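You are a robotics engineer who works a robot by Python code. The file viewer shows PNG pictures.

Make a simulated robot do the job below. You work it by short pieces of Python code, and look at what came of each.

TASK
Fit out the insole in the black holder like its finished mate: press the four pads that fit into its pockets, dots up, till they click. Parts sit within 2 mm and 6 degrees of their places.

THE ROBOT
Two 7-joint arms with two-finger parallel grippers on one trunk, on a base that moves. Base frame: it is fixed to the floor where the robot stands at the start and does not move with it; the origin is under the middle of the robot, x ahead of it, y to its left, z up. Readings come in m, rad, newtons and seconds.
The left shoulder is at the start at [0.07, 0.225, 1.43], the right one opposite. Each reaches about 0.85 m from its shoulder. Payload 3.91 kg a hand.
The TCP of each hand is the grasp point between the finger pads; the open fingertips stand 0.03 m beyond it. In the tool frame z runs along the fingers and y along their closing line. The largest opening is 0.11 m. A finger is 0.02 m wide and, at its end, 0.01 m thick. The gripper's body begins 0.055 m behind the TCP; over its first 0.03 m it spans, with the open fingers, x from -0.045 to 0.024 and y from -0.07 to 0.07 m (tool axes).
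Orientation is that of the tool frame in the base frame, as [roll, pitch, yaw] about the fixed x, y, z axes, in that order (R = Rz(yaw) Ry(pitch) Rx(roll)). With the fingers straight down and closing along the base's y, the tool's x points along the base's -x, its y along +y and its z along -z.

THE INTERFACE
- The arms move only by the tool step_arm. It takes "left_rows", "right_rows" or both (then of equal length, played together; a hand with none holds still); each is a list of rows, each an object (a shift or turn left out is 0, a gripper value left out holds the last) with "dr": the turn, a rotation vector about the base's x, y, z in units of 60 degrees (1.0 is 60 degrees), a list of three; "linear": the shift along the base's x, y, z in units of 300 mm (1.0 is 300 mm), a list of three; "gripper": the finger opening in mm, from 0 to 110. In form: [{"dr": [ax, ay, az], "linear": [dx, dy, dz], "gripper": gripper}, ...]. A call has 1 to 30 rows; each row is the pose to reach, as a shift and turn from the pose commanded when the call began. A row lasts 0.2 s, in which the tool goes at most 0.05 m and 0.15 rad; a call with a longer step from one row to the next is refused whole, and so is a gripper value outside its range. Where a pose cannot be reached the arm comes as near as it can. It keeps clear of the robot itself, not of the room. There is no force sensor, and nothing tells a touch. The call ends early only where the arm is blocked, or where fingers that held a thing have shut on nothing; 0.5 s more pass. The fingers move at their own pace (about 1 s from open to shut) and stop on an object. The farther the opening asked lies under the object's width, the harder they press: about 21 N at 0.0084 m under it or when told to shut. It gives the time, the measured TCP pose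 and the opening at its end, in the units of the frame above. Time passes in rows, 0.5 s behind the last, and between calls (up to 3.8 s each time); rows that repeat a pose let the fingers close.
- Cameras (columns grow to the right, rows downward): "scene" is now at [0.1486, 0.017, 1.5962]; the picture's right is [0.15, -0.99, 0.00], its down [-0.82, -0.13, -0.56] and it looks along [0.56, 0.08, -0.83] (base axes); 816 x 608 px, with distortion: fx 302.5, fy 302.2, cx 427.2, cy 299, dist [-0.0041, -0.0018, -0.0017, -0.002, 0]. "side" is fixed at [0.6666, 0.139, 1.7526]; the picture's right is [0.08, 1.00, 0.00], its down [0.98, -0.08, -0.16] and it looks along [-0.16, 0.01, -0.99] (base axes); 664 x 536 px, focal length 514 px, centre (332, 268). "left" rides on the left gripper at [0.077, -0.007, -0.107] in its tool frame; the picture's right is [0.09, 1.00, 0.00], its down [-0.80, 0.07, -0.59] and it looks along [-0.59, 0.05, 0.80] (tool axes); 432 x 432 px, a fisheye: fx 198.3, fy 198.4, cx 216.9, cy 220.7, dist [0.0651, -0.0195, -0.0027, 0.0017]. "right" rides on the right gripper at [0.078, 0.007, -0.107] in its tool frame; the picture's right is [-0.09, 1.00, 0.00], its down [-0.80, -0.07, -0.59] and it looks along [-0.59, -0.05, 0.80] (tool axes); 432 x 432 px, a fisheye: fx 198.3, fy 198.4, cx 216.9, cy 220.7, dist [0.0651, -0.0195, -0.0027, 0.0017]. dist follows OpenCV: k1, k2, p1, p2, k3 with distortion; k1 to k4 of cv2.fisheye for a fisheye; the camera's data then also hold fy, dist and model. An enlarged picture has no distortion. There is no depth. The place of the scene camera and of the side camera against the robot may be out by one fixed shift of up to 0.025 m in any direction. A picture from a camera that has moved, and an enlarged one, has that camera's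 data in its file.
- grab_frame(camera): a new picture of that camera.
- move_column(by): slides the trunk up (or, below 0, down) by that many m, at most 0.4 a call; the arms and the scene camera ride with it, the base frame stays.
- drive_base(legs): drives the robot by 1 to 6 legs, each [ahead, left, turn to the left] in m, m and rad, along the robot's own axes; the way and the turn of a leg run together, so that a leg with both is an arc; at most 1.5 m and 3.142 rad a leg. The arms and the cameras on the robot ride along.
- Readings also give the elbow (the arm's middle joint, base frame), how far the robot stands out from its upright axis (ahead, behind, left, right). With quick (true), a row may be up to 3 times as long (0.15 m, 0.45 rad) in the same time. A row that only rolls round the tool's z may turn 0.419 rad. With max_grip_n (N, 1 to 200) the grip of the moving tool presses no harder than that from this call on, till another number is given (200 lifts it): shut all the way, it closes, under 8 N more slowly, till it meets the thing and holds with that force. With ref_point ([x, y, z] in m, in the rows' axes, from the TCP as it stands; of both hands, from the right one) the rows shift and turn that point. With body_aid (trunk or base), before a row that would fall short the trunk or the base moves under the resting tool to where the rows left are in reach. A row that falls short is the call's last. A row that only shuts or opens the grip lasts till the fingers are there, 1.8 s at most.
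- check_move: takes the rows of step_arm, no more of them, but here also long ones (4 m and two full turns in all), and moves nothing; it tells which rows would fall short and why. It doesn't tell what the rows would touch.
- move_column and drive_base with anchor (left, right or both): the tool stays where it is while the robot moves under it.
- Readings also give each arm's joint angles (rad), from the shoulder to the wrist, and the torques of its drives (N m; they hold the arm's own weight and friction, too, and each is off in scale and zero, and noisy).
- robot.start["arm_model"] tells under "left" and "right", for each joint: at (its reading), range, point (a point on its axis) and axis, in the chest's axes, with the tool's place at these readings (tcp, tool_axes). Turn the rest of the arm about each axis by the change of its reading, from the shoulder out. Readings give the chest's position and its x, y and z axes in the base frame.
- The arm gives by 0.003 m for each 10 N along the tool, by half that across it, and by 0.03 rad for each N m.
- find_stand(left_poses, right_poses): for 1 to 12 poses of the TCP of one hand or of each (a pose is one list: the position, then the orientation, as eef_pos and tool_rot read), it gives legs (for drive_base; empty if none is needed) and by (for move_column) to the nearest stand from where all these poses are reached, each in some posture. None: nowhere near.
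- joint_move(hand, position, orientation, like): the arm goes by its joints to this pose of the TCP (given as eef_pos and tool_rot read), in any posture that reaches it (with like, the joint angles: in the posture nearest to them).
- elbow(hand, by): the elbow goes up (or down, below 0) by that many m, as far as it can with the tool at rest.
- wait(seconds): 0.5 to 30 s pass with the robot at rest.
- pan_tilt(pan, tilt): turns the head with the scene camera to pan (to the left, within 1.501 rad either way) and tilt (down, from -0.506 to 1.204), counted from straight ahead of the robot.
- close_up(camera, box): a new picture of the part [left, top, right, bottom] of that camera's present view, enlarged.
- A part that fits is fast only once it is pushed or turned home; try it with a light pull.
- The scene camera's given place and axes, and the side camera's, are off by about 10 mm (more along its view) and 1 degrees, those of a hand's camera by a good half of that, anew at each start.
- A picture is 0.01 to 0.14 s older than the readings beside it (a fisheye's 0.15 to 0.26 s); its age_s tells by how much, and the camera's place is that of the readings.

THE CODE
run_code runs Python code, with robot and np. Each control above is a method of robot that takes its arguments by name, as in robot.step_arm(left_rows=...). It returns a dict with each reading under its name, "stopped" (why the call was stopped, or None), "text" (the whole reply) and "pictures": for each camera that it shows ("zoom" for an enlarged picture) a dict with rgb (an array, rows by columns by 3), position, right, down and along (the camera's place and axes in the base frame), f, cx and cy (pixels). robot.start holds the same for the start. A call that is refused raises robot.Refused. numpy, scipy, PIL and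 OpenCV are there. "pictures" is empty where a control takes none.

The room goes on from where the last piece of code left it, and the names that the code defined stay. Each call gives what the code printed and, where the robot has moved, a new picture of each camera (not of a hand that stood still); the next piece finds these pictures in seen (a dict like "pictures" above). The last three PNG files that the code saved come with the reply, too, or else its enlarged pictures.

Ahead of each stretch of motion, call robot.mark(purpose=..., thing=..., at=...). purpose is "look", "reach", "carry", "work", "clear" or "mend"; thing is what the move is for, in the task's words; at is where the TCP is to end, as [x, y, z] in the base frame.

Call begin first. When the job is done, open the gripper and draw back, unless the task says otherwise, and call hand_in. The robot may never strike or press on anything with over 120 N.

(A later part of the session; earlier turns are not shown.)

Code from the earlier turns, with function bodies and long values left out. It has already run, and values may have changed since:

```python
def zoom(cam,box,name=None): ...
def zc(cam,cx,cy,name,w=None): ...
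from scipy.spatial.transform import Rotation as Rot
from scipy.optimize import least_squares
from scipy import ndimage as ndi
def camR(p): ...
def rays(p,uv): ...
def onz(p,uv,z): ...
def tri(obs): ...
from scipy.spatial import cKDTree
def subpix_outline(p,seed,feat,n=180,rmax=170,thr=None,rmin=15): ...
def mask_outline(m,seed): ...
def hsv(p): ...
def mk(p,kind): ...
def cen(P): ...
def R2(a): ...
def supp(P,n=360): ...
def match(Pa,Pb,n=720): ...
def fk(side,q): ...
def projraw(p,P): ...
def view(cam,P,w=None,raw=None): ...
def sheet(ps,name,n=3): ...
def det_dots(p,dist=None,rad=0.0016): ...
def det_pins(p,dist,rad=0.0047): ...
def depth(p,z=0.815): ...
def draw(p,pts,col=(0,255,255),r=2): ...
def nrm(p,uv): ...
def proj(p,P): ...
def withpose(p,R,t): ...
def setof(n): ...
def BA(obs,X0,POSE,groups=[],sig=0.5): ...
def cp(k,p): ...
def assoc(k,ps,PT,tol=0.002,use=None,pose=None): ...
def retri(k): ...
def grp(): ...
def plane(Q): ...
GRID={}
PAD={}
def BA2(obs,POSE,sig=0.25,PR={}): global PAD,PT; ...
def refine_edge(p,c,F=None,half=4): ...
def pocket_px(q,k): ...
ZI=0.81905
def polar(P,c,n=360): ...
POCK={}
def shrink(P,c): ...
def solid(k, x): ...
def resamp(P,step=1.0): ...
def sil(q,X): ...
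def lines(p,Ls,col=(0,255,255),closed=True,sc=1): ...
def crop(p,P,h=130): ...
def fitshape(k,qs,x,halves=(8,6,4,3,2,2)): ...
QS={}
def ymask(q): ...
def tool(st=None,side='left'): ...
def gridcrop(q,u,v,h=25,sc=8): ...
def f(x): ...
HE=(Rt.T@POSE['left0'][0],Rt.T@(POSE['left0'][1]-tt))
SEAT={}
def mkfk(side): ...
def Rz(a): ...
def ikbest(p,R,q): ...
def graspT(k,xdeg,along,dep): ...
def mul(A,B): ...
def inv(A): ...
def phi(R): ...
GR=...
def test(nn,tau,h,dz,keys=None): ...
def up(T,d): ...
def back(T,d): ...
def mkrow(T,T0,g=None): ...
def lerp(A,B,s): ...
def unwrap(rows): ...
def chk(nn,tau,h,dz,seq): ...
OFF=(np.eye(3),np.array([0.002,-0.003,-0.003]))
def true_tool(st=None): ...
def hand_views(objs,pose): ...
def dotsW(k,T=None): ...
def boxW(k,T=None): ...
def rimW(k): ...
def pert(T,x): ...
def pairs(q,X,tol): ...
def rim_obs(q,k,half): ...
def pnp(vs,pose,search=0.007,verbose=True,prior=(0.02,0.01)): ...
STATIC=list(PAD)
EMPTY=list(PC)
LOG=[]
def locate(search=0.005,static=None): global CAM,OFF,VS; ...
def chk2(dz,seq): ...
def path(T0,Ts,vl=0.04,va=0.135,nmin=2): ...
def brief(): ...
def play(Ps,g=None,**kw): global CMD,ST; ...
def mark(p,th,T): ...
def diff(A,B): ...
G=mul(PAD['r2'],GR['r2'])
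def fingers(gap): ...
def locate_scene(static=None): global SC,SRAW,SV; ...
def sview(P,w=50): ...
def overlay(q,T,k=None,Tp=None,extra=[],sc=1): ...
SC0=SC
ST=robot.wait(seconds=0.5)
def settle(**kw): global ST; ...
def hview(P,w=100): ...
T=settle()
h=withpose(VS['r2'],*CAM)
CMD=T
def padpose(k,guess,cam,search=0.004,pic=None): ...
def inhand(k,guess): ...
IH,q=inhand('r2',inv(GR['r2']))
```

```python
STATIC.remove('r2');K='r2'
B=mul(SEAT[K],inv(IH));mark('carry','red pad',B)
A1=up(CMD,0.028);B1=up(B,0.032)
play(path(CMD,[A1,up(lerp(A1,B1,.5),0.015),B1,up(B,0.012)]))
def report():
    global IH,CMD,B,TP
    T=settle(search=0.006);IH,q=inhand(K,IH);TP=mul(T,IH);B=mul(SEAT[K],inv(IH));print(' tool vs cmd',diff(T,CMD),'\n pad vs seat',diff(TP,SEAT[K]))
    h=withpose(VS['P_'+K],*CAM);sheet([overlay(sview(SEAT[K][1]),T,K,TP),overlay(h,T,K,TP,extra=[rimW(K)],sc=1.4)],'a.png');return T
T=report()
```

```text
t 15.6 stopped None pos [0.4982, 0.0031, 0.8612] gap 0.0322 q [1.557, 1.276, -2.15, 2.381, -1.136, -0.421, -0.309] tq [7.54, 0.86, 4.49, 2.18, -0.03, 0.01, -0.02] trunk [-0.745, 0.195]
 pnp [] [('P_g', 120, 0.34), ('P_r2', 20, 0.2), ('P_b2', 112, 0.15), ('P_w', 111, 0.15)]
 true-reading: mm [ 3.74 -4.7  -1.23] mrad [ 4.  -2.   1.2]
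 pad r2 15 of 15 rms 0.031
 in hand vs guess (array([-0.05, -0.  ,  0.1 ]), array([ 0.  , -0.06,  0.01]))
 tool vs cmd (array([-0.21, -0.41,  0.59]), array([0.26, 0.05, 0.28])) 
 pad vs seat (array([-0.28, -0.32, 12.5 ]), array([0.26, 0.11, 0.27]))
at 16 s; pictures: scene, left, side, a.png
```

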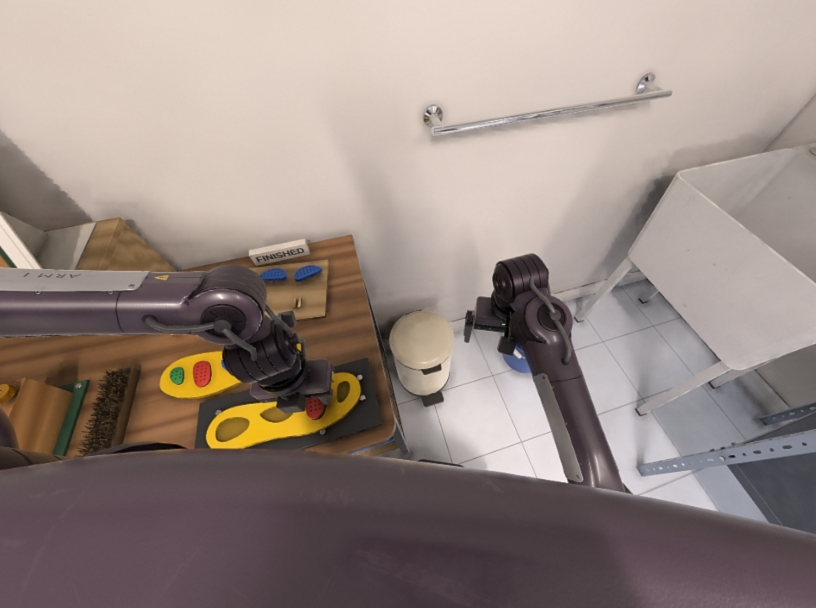

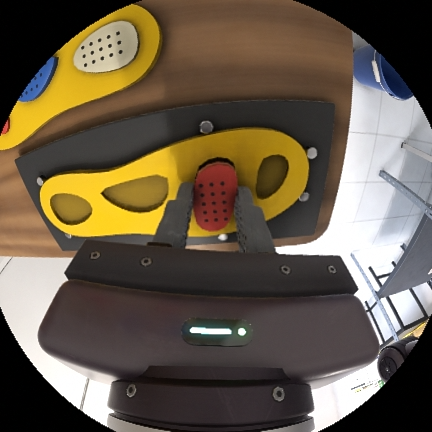

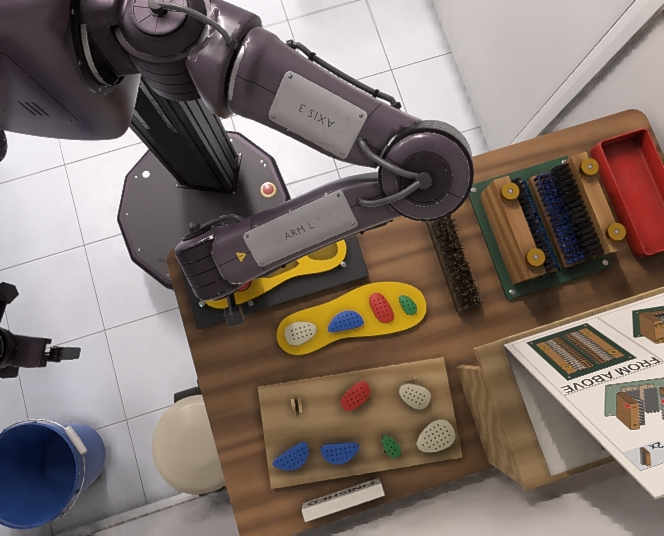

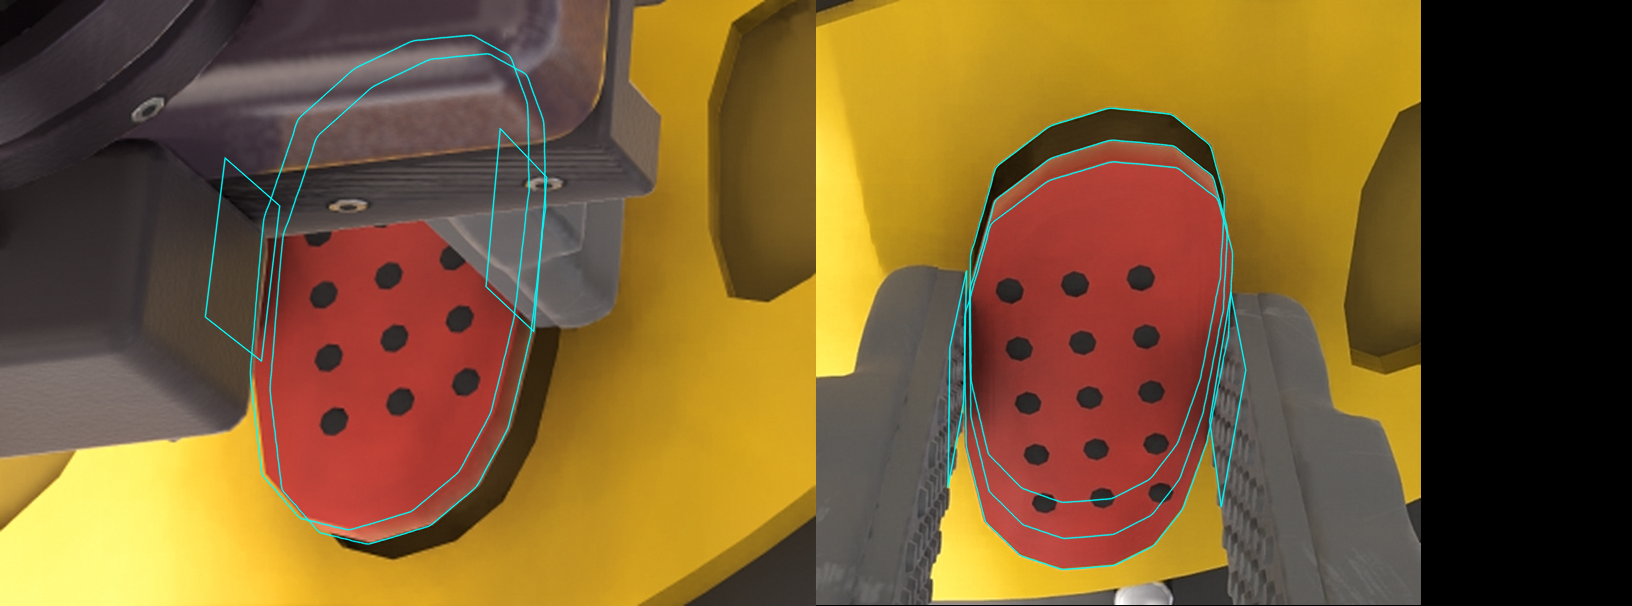

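```python
CMD=T
play(path(CMD,[up(B,0.006)],vl=0.008));T=report()
```

```text
t 17.2 stopped None pos [0.4987, 0.0, 0.8545] gap 0.0322 q [1.538, 1.269, -2.155, 2.363, -1.105, -0.435, -0.337] tq [7.46, 1.81, 4.32, 2.46, -0.03, -0.01, -0.04] trunk [-0.745, 0.195]
 pnp [] [('P_g', 120, 0.38), ('P_b2', 4, 2.21), ('P_w', 38, 0.23)]
 true-reading: mm [ 4.78 -3.31 -0.64] mrad [23.7 -1.8  4.6]
 pad r2 15 of 15 rms 0.031
 in hand vs guess (array([ 0.,  0., -0.]), array([-0., -0.,  0.]))
 tool vs cmd (array([ 0.62, -1.92,  0.89]), array([ 1.11, -0.06,  0.12])) 
 pad vs seat (array([ 0.64, -1.48,  6.88]), array([ 1.11, -0.06,  0.12]))
at 18 s; pictures: scene, left, side, a.png
```

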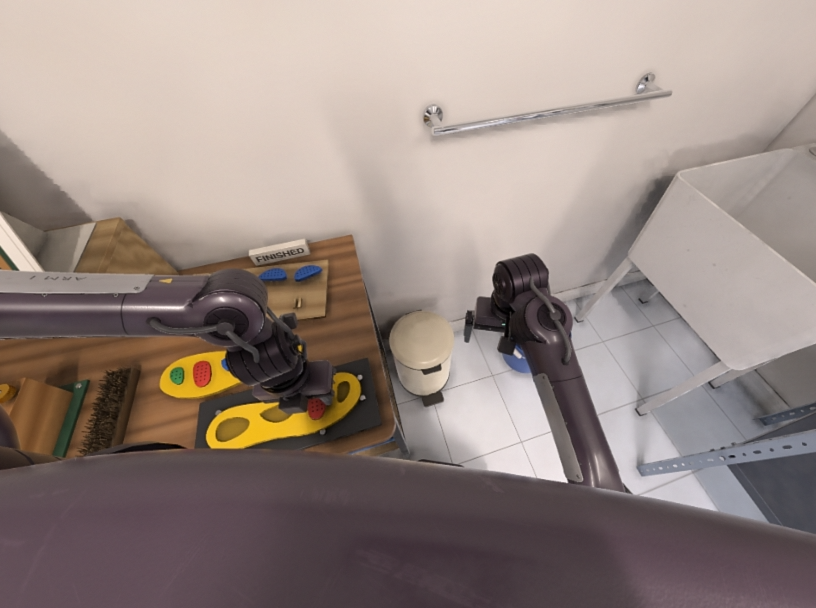

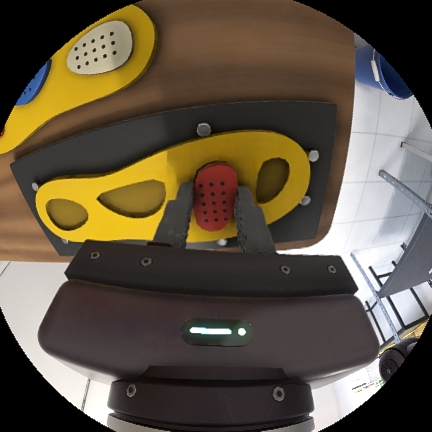

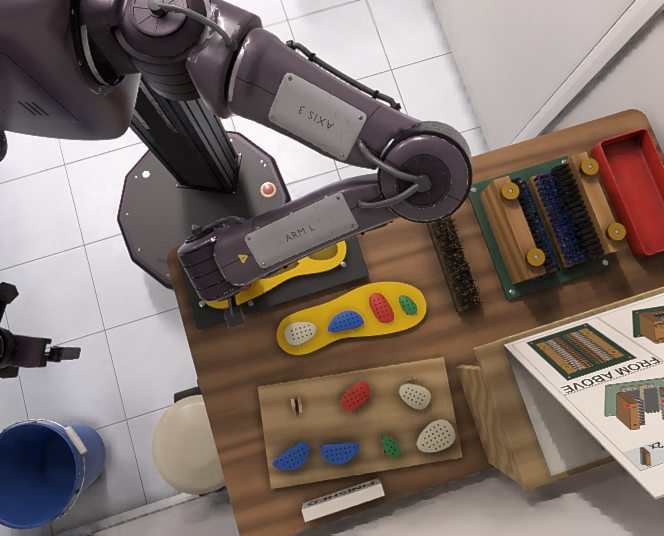

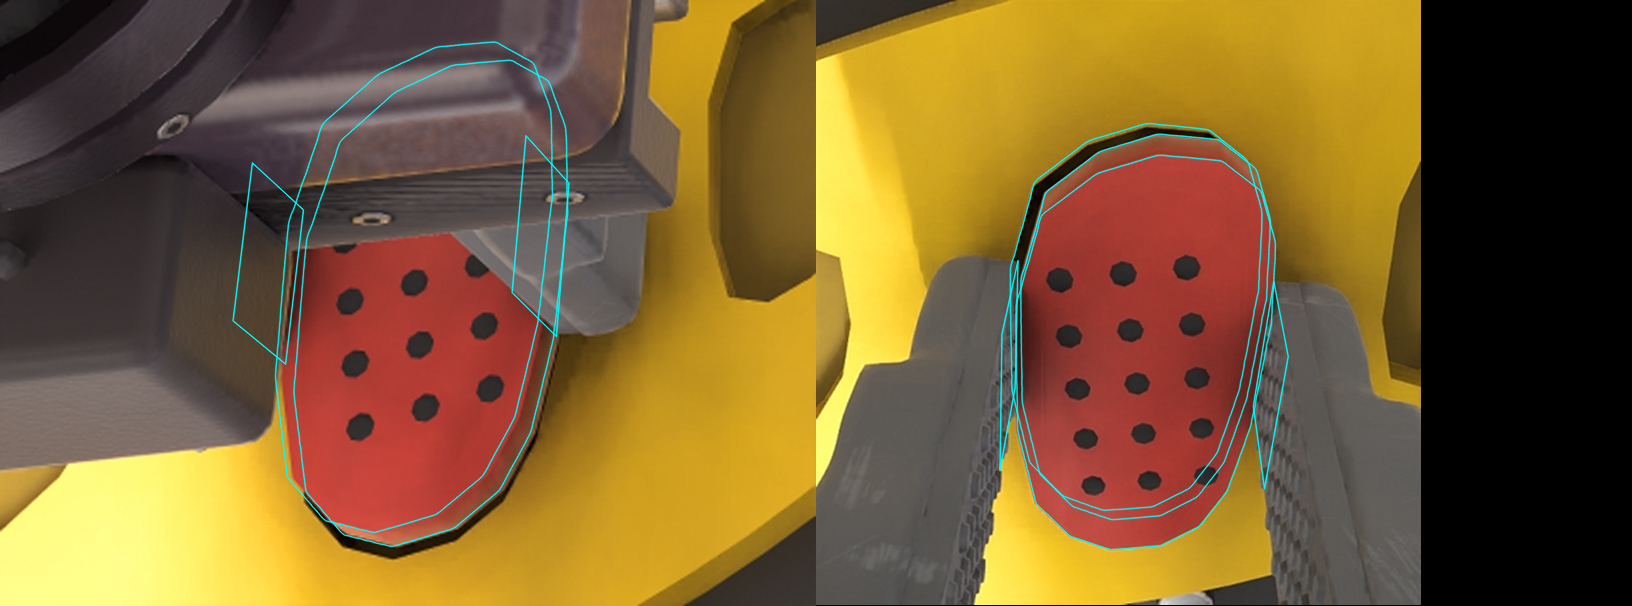

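```python
def rim_obs(q,k,half):
    u=proj(q,rimW(k));F=q['rgb'].astype(float);t=np.roll(u,-3,0)-np.roll(u,3,0);t/=np.linalg.norm(t,axis=1)[:,None];n=np.c_[t[:,1],-t[:,0]];n=n*np.sign(((u-u.mean(0))*n).sum(1))[:,None]
    if half>4:
        s=np.arange(-half,half+.1,0.5);U=u[:,None]+s[None,:,None]*n[:,None];pr=ndi.map_coordinates(F[...,1],[U[...,1],U[...,0]],order=1,mode='nearest')
        e=u+s[ndi.gaussian_filter1d(pr,2,axis=1,order=1).argmax(1)][:,None]*n
    else: e=refine_edge(q,u,F[...,0],half)[0]
    col=lambda U:np.stack([ndi.map_coordinates(F[...,i],[U[:,1],U[:,0]],order=1,mode='constant') for i in range(3)],1)
    a,b=col(e+3*n),col(e-2.5*n);yel=lambda c:(c[:,2]<0.6*c[:,0])&(c[:,1]>0.66*c[:,0])&(c[:,1]<1.03*c[:,0])
    ok=yel(a)&(yel(b)|(b.max(1)<45))&(b[:,0]<0.8*a[:,0])&(a[:,0]>100);ok=ndi.binary_erosion(ok,iterations=3,border_value=1);i=np.nonzero(ok)[0][::3]
    return i,e[i],n[i]
def pnp(vs,pose,search=0.007,verbose=True):
    dk=[k for k in vs if k in PAD];rk=[k for k in vs if k.startswith('P_')]
    if search and dk:
        best=None;g=np.arange(-search,search+1e-6,0.001)
        pre=[(dotsW(k),cKDTree(rays(withpose(vs[k],*pose),vs[k]['dots']))) for k in dk if len(vs[k]['dots'])]
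        for d in np.array(np.meshgrid(g,g,[-.002,0,.002])).reshape(3,-1).T:
            s=0
            for X,tr in pre:
                w=X-pose[1]-d;L=np.linalg.norm(w,axis=1);s+=np.minimum(tr.query(w/L[:,None])[0]*L,0.003).sum()
            s+=np.linalg.norm(d)*2
            if best is None or s<best[0]: best=(s,d)
        pose=(pose[0],pose[1]+best[1])
    p0=pose
    for tol,hf,pr in ((0.003,24,0.0001),(0.0025,14,0.0003),(0.002,8,0.002),(0.0012,5,0.02),(0.0008,3,0.02),(0.0006,3,0.02)):
        D=[];E=[]
        for k in dk:
            q=withpose(vs[k],*pose);X=dotsW(k);i,j,e=pairs(q,X,tol)
            if len(i)>1: D.append((k,X[i],q['dots'][j]))
        for k in rk:
            i,e,n=rim_obs(withpose(vs[k],*pose),k[2:],hf)
            if len(i): E.append((k,rimW(k[2:])[i],e,n))
        def f(x):
            T=pert(p0,x)
            return np.concatenate([(proj(withpose(vs[k],*T),X)-u).ravel()/0.3 for k,X,u in D]+[((proj(withpose(vs[k],*T),X)-e)*n).sum(1)/0.5 for k,X,e,n in E]+[np.repeat(x[:3]/pr/10,100),x[3:]/0.01])
        s=least_squares(f,np.zeros(6),x_scale=0.001,loss='soft_l1');pose=pert(p0,s.x)
    if verbose: print(' pnp',[(k,len(X),round(float(np.sqrt(((proj(withpose(vs[k],*pose),X)-u)**2).mean())),2)) for k,X,u in D],[(k,len(X),round(float(np.sqrt((((proj(withpose(vs[k],*pose),X)-e)*n).sum(1)**2).mean())),2)) for k,X,e,n in E])
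    return pose
def locate(search=0.005,static=None):
    global OFF,VS,CAM
    pose=mul(true_tool(),HE)
    objs={k:(boxW(k) if k==K else dotsW(k)) for k in (STATIC if static is None else static)};objs.update({'P_'+k:rimW(k)[::10] for k in EMPTY})
    VS=hand_views(objs,pose);CAM=pnp(VS,pose,search);T=mul(CAM,inv(HE));R,t=tool()
    OFF=(T[0]@R.T,T[1]-t);LOG.append((tool(),CAM,ST['left_joint angles']));print(' true-reading: mm',np.round(OFF[1]*1000,2),'mrad',np.round(Rot.from_matrix(OFF[0]).as_rotvec()*1000,1));return T
def report(wait=True):
    global IH,CMD,B,TP
    T=(settle if wait else locate)(search=0.004);IH,q=inhand(K,IH);TP=mul(T,IH);B=mul(SEAT[K],inv(IH));print(' tool vs cmd',diff(T,CMD),'\n pad vs seat',diff(TP,SEAT[K]))
    h=withpose(VS['P_'+K],*CAM);sheet([overlay(sview(SEAT[K][1]),T,K,TP),overlay(h,T,K,TP,extra=[rimW(K)],sc=1.4)],'a.png');return T
OFF=(Rot.from_rotvec([.004,-.002,.001]).as_matrix(),np.array([.0037,-.0045,-.0012]))
T=report(False);print(ST['text'])
```

```text
pnp [] [('P_g', 120, 0.33), ('P_r2', 22, 0.28), ('P_b2', 116, 0.14), ('P_w', 110, 0.14)]
 true-reading: mm [ 4.84 -2.58 -1.73] mrad [ 2.3 -2.   1.9]
 pad r2 15 of 15 rms 0.03
 in hand vs guess (array([-0.,  0.,  0.]), array([-0.01, -0.  , -0.  ]))
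 tool vs cmd (array([ 0.68, -1.19, -0.21]), array([-0.11, -0.07, -0.04])) 
 pad vs seat (array([ 0.7 , -1.24,  5.79]), array([-0.12, -0.07, -0.04]))
time: 17.7
left_eef_pos: [0.4982, 0.0002, 0.855]
left_tool_rot: [3.132, -0.001, 0.041]
left_finger_gap: 0.0322
left_joint angles: [1.538, 1.272, -2.155, 2.365, -1.105, -0.435, -0.337]
left_joint torques: [7.32, 0.97, 4.24, 1.94, 0.01, 0.0, -0.09]
left_elbow: [0.465, 0.2681, 1.2363]
right_eef_pos: [0.6026, -0.3583, 0.845]
right_tool_rot: [3.141, -0.002, 2.936]
right_finger_gap: 0.1101
right_joint angles: [0.063, -0.052, -0.349, 1.784, -0.099, -1.862, 0.447]
right_joint torques: [7.27, -4.76, -0.17, 7.61, 0.04, 0.02, -0.06]
right_elbow: [0.2512, -0.4136, 0.9532]
trunk travel left (down, up): [-0.745, 0.195]
robot x, y, heading: [0.1912, -0.1987, -0.202]
stands out: [0.487, 0.265, 0.58, 0.281]
chest position: [0.193, -0.1942, 1.2502]
chest axes: [[0.9791, -0.2033, -0.0028], [0.2033, 0.9791, -0.0014], [0.003, 0.0008, 1.0]]
head pan, tilt: [0.154, 0.97]
at 18 s; pictures: a.png
```

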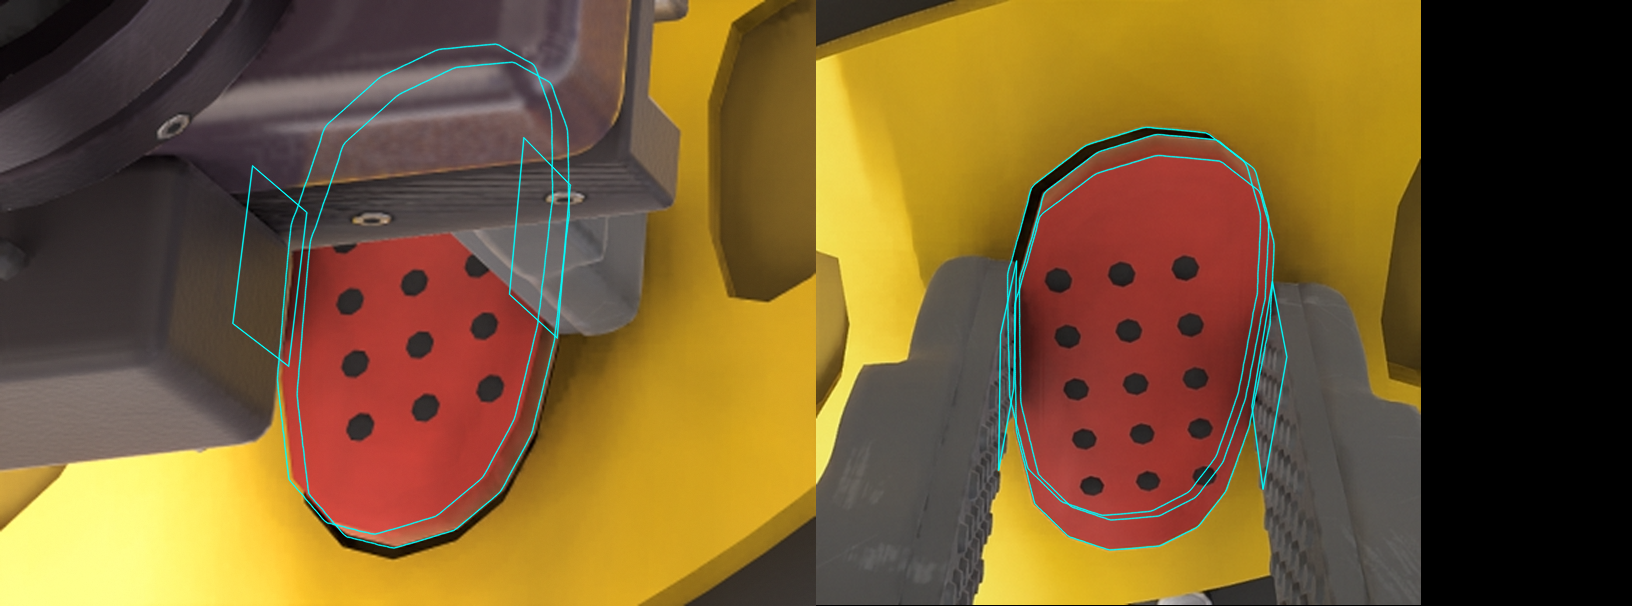

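```python
CMD=lerp(CMD,T,0.8)
play(path(CMD,[up(B,0.005)],vl=0.008));T=report()
```

```text
t 18.3 stopped None pos [0.4996, 0.0019, 0.854] gap 0.0322 q [1.536, 1.274, -2.157, 2.361, -1.101, -0.436, -0.344] tq [6.64, 1.92, 3.93, 2.03, 0.15, -0.05, -0.13] trunk [-0.745, 0.195]
 pnp [] [('P_g', 120, 0.37), ('P_b2', 116, 0.24), ('P_w', 71, 0.2)]
 true-reading: mm [ 3.72 -3.33 -2.1 ] mrad [ 2.9 -1.8  3.5]
 pad r2 15 of 15 rms 0.031
 in hand vs guess (array([-0., -0.,  0.]), array([ 0.01, -0.  ,  0.  ]))
 tool vs cmd (array([ 0.85, -0.23, -0.59]), array([-0.02, -0.11, -0.05])) 
 pad vs seat (array([ 0.89, -0.24,  4.41]), array([-0.02, -0.1 , -0.06]))
at 19 s; pictures: scene, side, a.png
```

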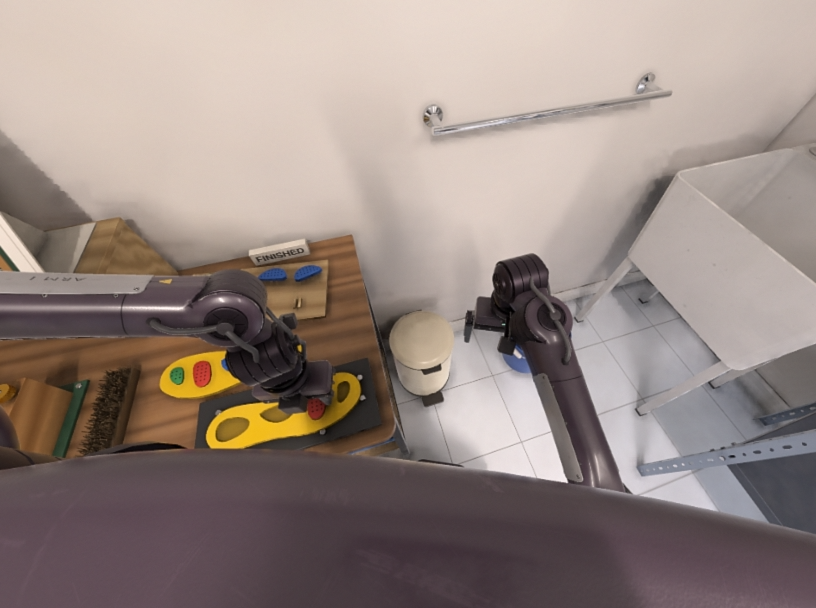

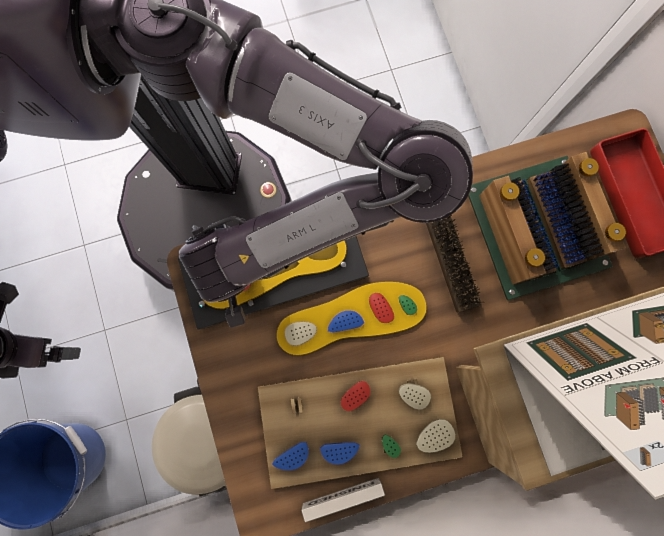

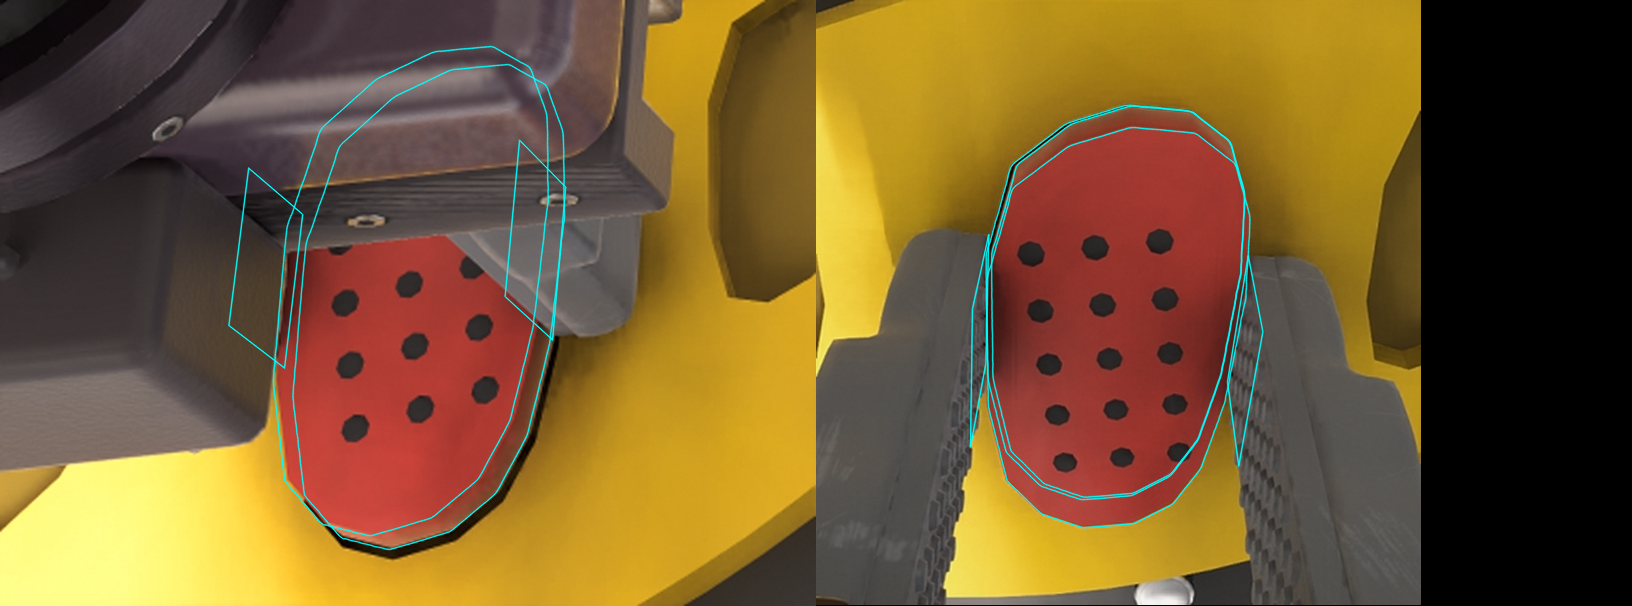

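```python
CMD=T
play([up(B,0.0042),up(B,0.0032),up(B,0.0023)]);T=report()
```

```text
t 19.6 stopped None pos [0.4977, 0.0007, 0.8516] gap 0.0322 q [1.529, 1.274, -2.161, 2.36, -1.094, -0.443, -0.347] tq [6.65, 0.98, 3.96, 2.32, 0.12, -0.12, -0.05] trunk [-0.745, 0.195]
 pnp [] [('P_g', 120, 0.37), ('P_r2', 7, 0.18), ('P_b2', 110, 0.21), ('P_w', 110, 0.2)]
 true-reading: mm [ 4.4  -1.98 -1.62] mrad [ 2.1 -1.3  3.5]
 pad r2 15 of 15 rms 0.028
 in hand vs guess (array([-0.  ,  0.  ,  0.01]), array([-0.01, -0.01, -0.  ]))
 tool vs cmd (array([-0.27, -0.09,  0.2 ]), array([-0.07, -0.08, -0.06])) 
 pad vs seat (array([-0.24, -0.11,  2.48]), array([-0.07, -0.07, -0.06]))
at 20 s; pictures: scene, side, a.png
```

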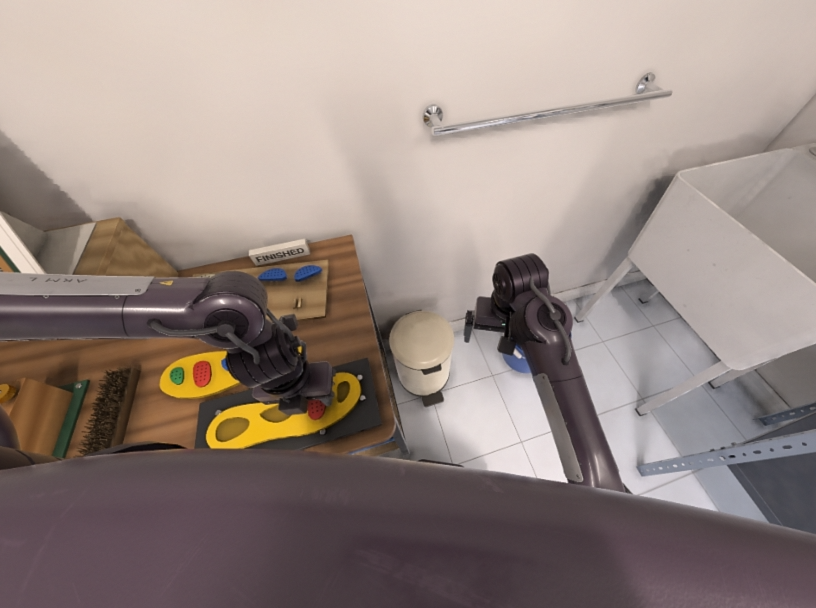

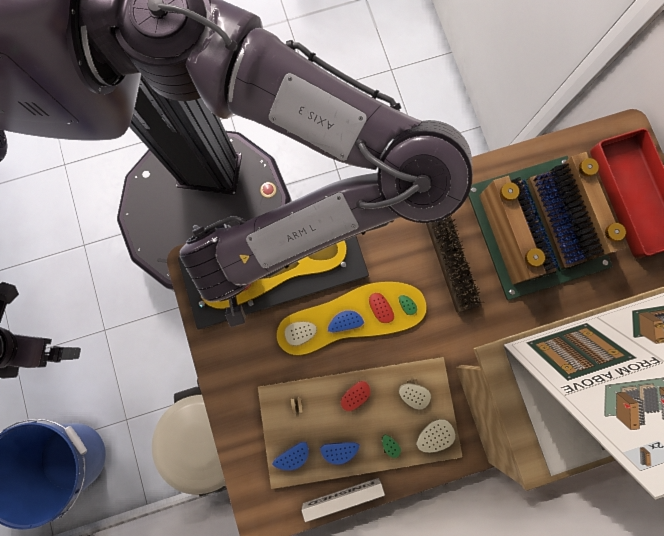

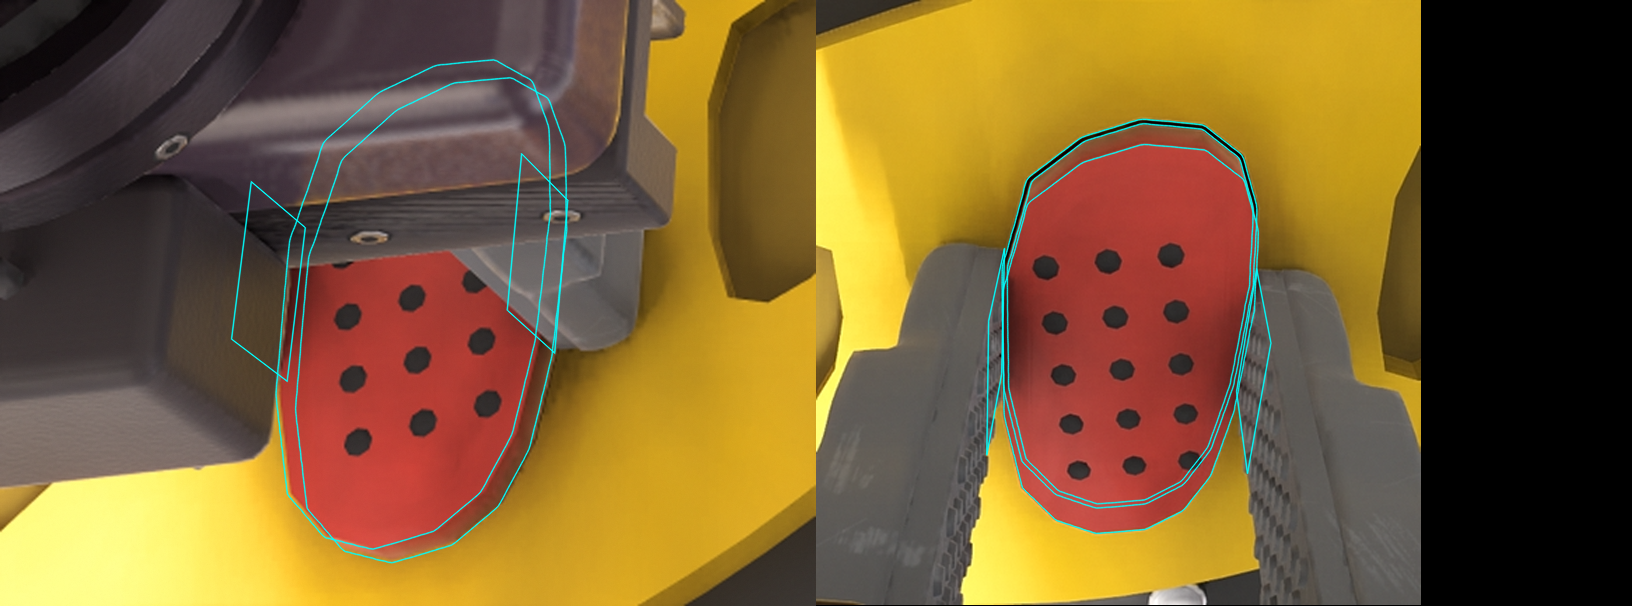

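```python
CMD=T
def pressT(k,R):
    Rp=Rz(np.radians(phi(R)))@np.diag([1.,-1,-1]);return Rp,np.r_[POCK[k][0],SEAT[k][1][2]+0.03]
PR=pressT(K,T[0]);mark('work','red pad',PR)
play([CMD,up(CMD,0.005),up(PR,0.008)],[39,39,39])
def look(wait=True,search=0.004):
    global TP
    T=(settle if wait else locate)(search=search);TP,q=padpose(K,SEAT[K],CAM,search=0.001);print(' tool vs cmd',diff(T,CMD),'\n pad vs seat',diff(TP,SEAT[K]),'tips over insole',round((T[1][2]-0.03-ZI)*1000,2))
    sheet([overlay(sview(SEAT[K][1]),T),overlay(q,T,extra=[rimW(K)],sc=1.4)],'a.png');return T
T=look()
```

```text
t 21.7 stopped None pos [0.4949, 0.0004, 0.8647] gap 0.0395 q [1.553, 1.285, -2.14, 2.396, -1.148, -0.424, -0.304] tq [7.2, 0.79, 4.31, 2.13, -0.05, -0.03, -0.01] trunk [-0.745, 0.195]
 pnp [] [('P_g', 116, 0.36), ('P_r2', 3, 0.63), ('P_b2', 86, 0.26), ('P_w', 89, 0.18)]
 true-reading: mm [ 4.65 -3.86 -1.82] mrad [ 2.5 -1.1 -0.5]
 pad r2 15 of 15 rms 0.022
 tool vs cmd (array([-0.7 , -1.69,  0.33]), array([ 0.05, -0.07, -0.05])) 
 pad vs seat (array([0.08, 0.01, 0.76]), array([ 0.08, -0.14, -0.06])) tips over insole 13.53
at 22 s; pictures: scene, left, side, a.png
```

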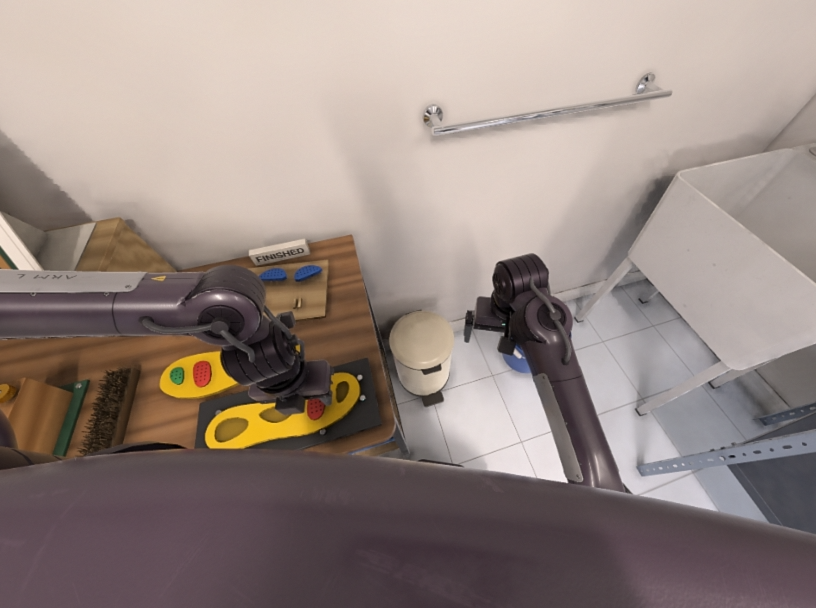

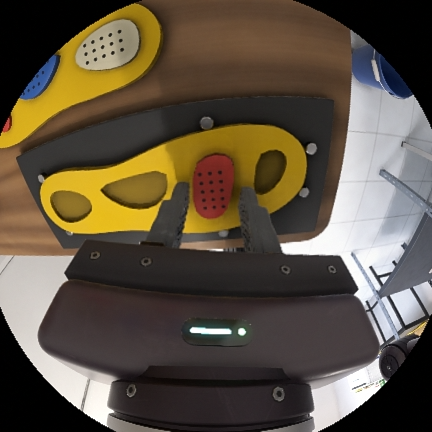

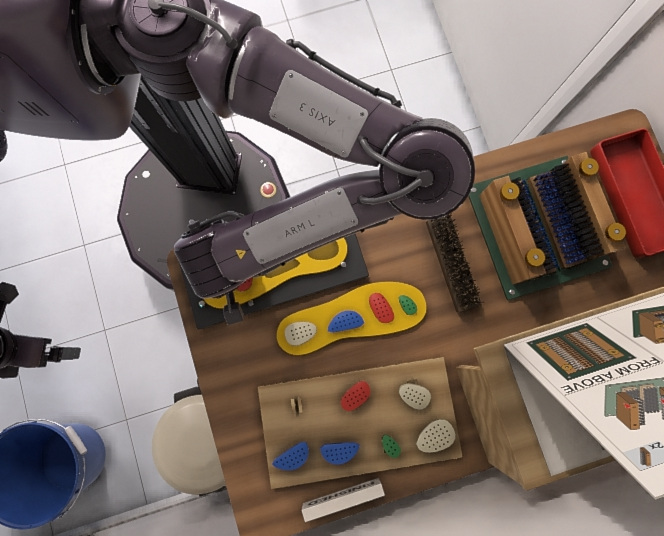

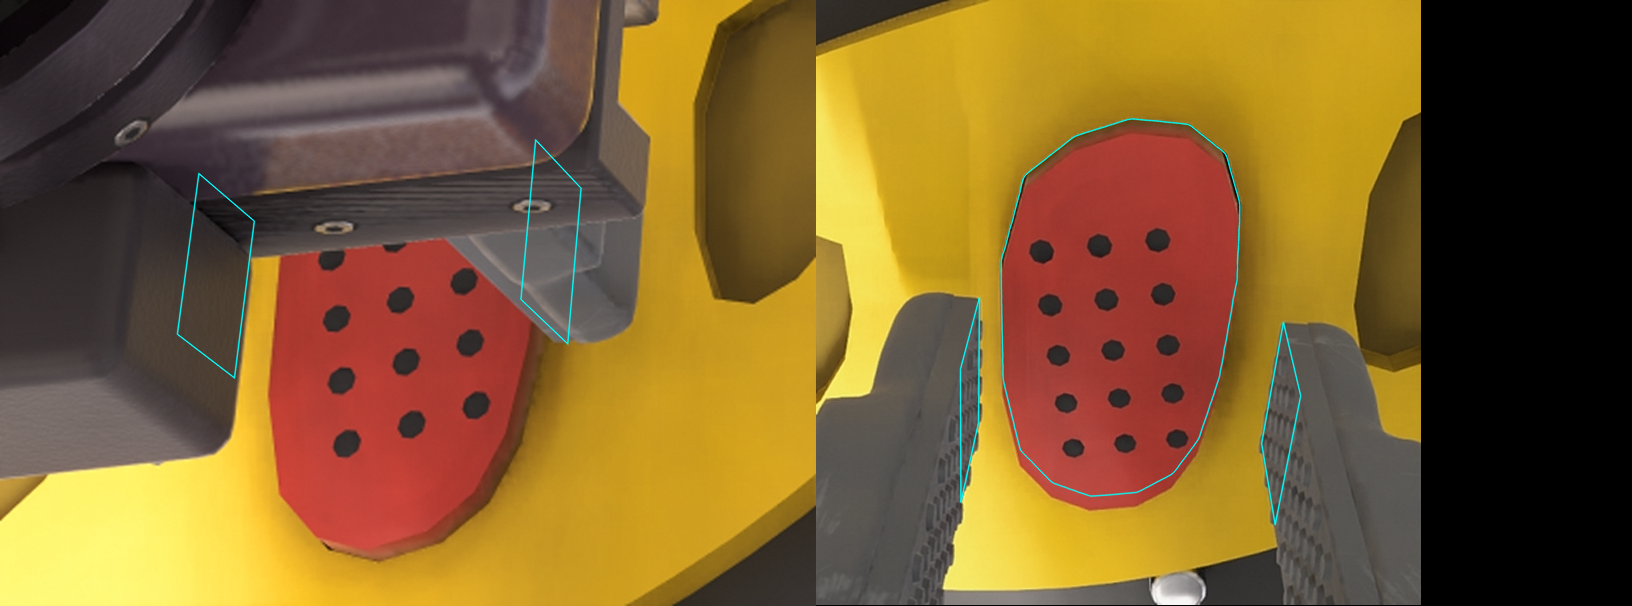

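```python
CMD=T
play([up(PR,0.007),up(PR,0.006),up(PR,0.005),up(PR,0.004),up(PR,0.003),up(PR,0.002),up(PR,-0.001),up(PR,-0.004),up(PR,-0.007)],0)
T=settle();print(diff(T,CMD),'tips over seated top',(T[1][2]-PR[1][2])*1000,ST['left_joint torques'])
h=withpose(VS['P_'+K],*CAM);sheet([sview(SEAT[K][1]),overlay(h,T,K,SEAT[K],sc=1.4)],'a.png')
```

```text
t 24.1 stopped None pos [0.4954, 0.0028, 0.8557] gap 0.001 q [1.529, 1.278, -2.145, 2.365, -1.119, -0.433, -0.335] tq [3.19, 0.04, 1.58, -0.44, 0.91, 0.17, -0.13] trunk [-0.745, 0.195]
 pnp [] [('P_g', 120, 0.37), ('P_r2', 2, 0.07), ('P_b2', 116, 0.23), ('P_w', 116, 0.17)]
 true-reading: mm [ 5.04 -4.15 -1.22] mrad [ 3.2 -1.1 -0.2]
(array([0.2 , 0.31, 7.23]), array([ 0.09,  0.05, -0.04])) tips over seated top 0.2315430014510067 [4.13, 0.72, 1.84, 0.0, 0.84, 0.06, -0.13]
at 25 s; pictures: scene, left, side, a.png
```

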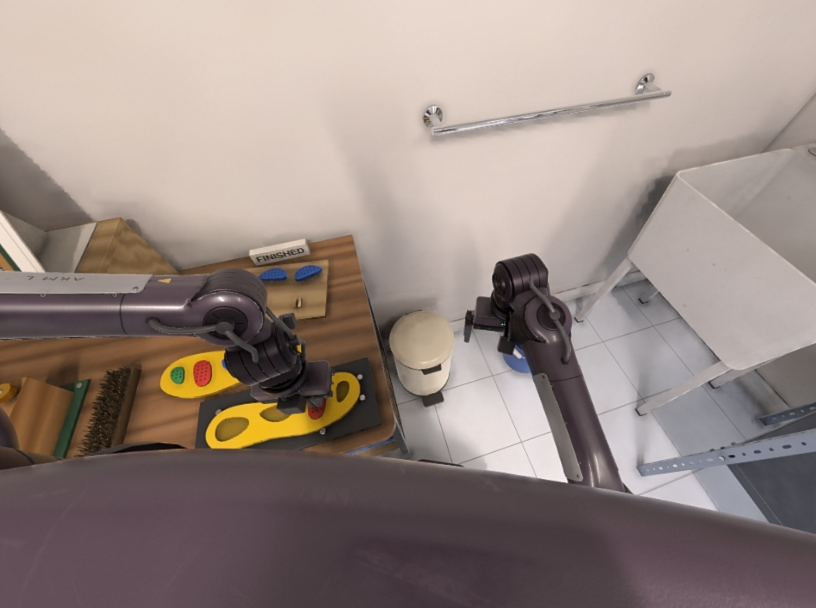

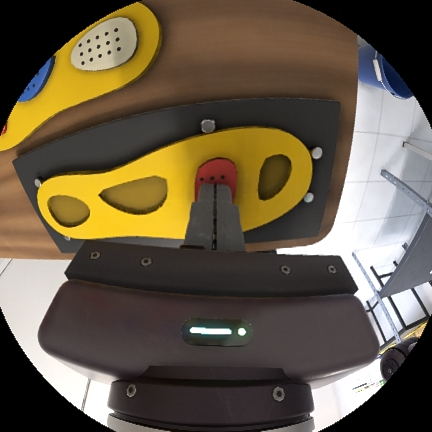

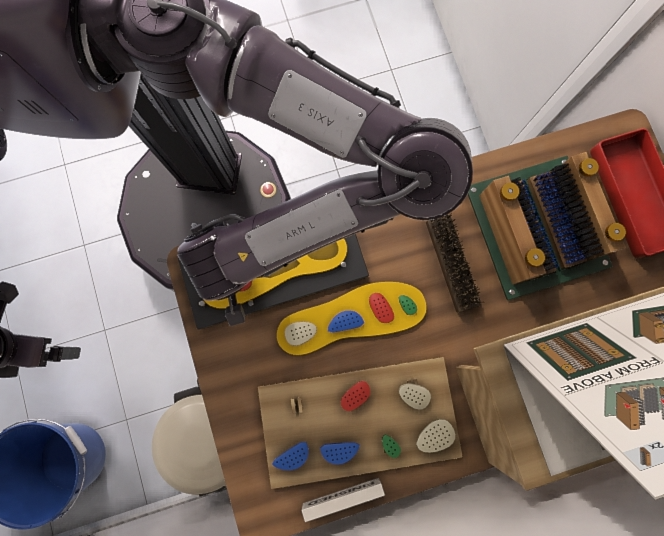

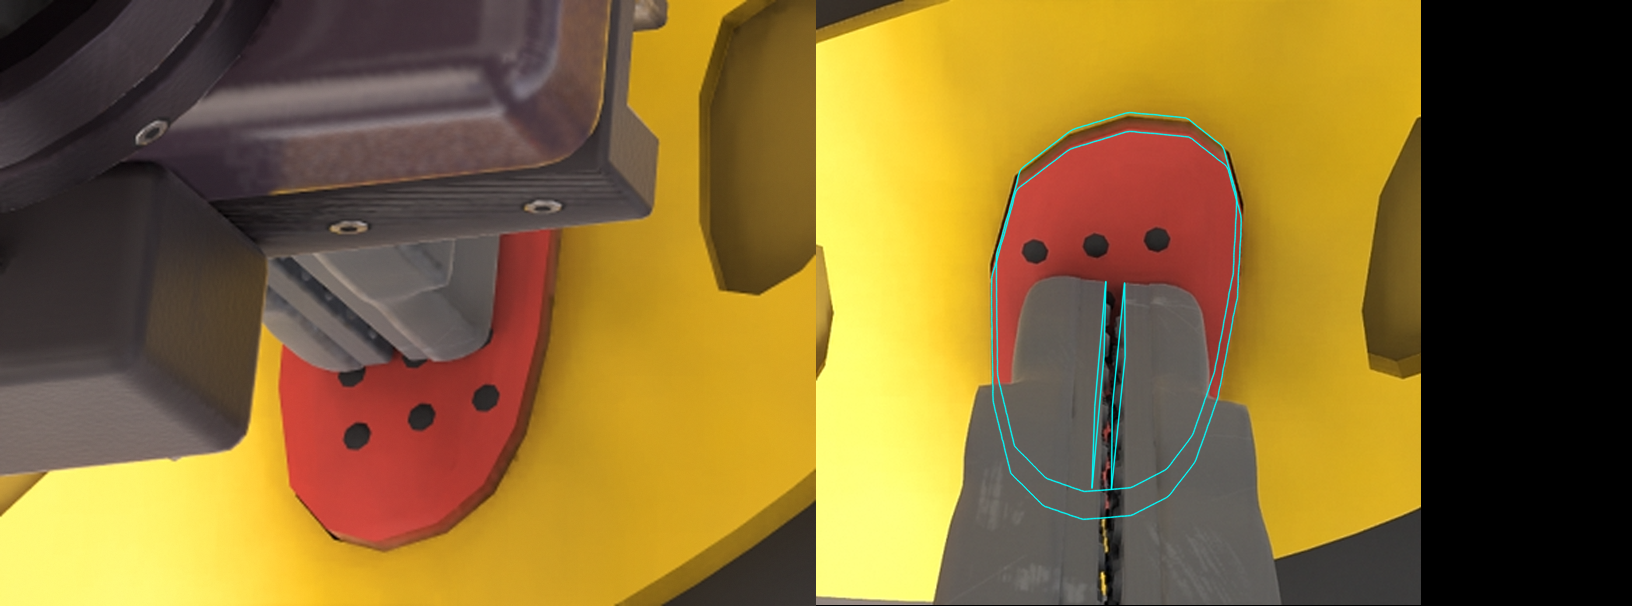

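```python
def padz(k):
    q=withpose(VS['P_'+k],*CAM);X=dotsW(k,SEAT[k]);i,j,e=pairs(q,X,0.002)
    if len(i)<2: print(' too few dots',len(i));return
    s=least_squares(lambda x:(proj(q,X[i]+x)-q['dots'][j]).ravel(),np.zeros(3),x_scale=0.001);print(' dots',len(i),'shift from seat mm',s.x*1000)
padz(K)
```

```text
dots 3 shift from seat mm [ 0.0991 -0.1208 -0.3995]
at 25 s; pictures: none, as the robot has not moved
```

```python
play([up(PR,-0.001),up(PR,0.004),up(PR,0.004)],[None,41,41])
T=look()
```

```text
t 25.7 stopped None pos [0.4969, 0.005, 0.8604] gap 0.0408 q [1.538, 1.29, -2.136, 2.377, -1.136, -0.424, -0.332] tq [6.64, 0.95, 3.97, 1.81, 0.06, 0.01, -0.12] trunk [-0.745, 0.195]
 pnp [] [('P_g', 120, 0.34), ('P_r2', 2, 0.05), ('P_b2', 102, 0.2), ('P_w', 114, 0.19)]
 true-reading: mm [ 4.6  -5.19 -2.27] mrad [2.2 0.9 1.5]
 pad r2 15 of 15 rms 0.025
 tool vs cmd (array([ 1.15,  1.58, -0.12]), array([ 0.03,  0.16, -0.06])) 
 pad vs seat (array([ 0.19, -0.12, -0.23]), array([ 0.05, -0.26,  0.04])) tips over insole 9.08
at 26 s; pictures: scene, left, side, a.png
```

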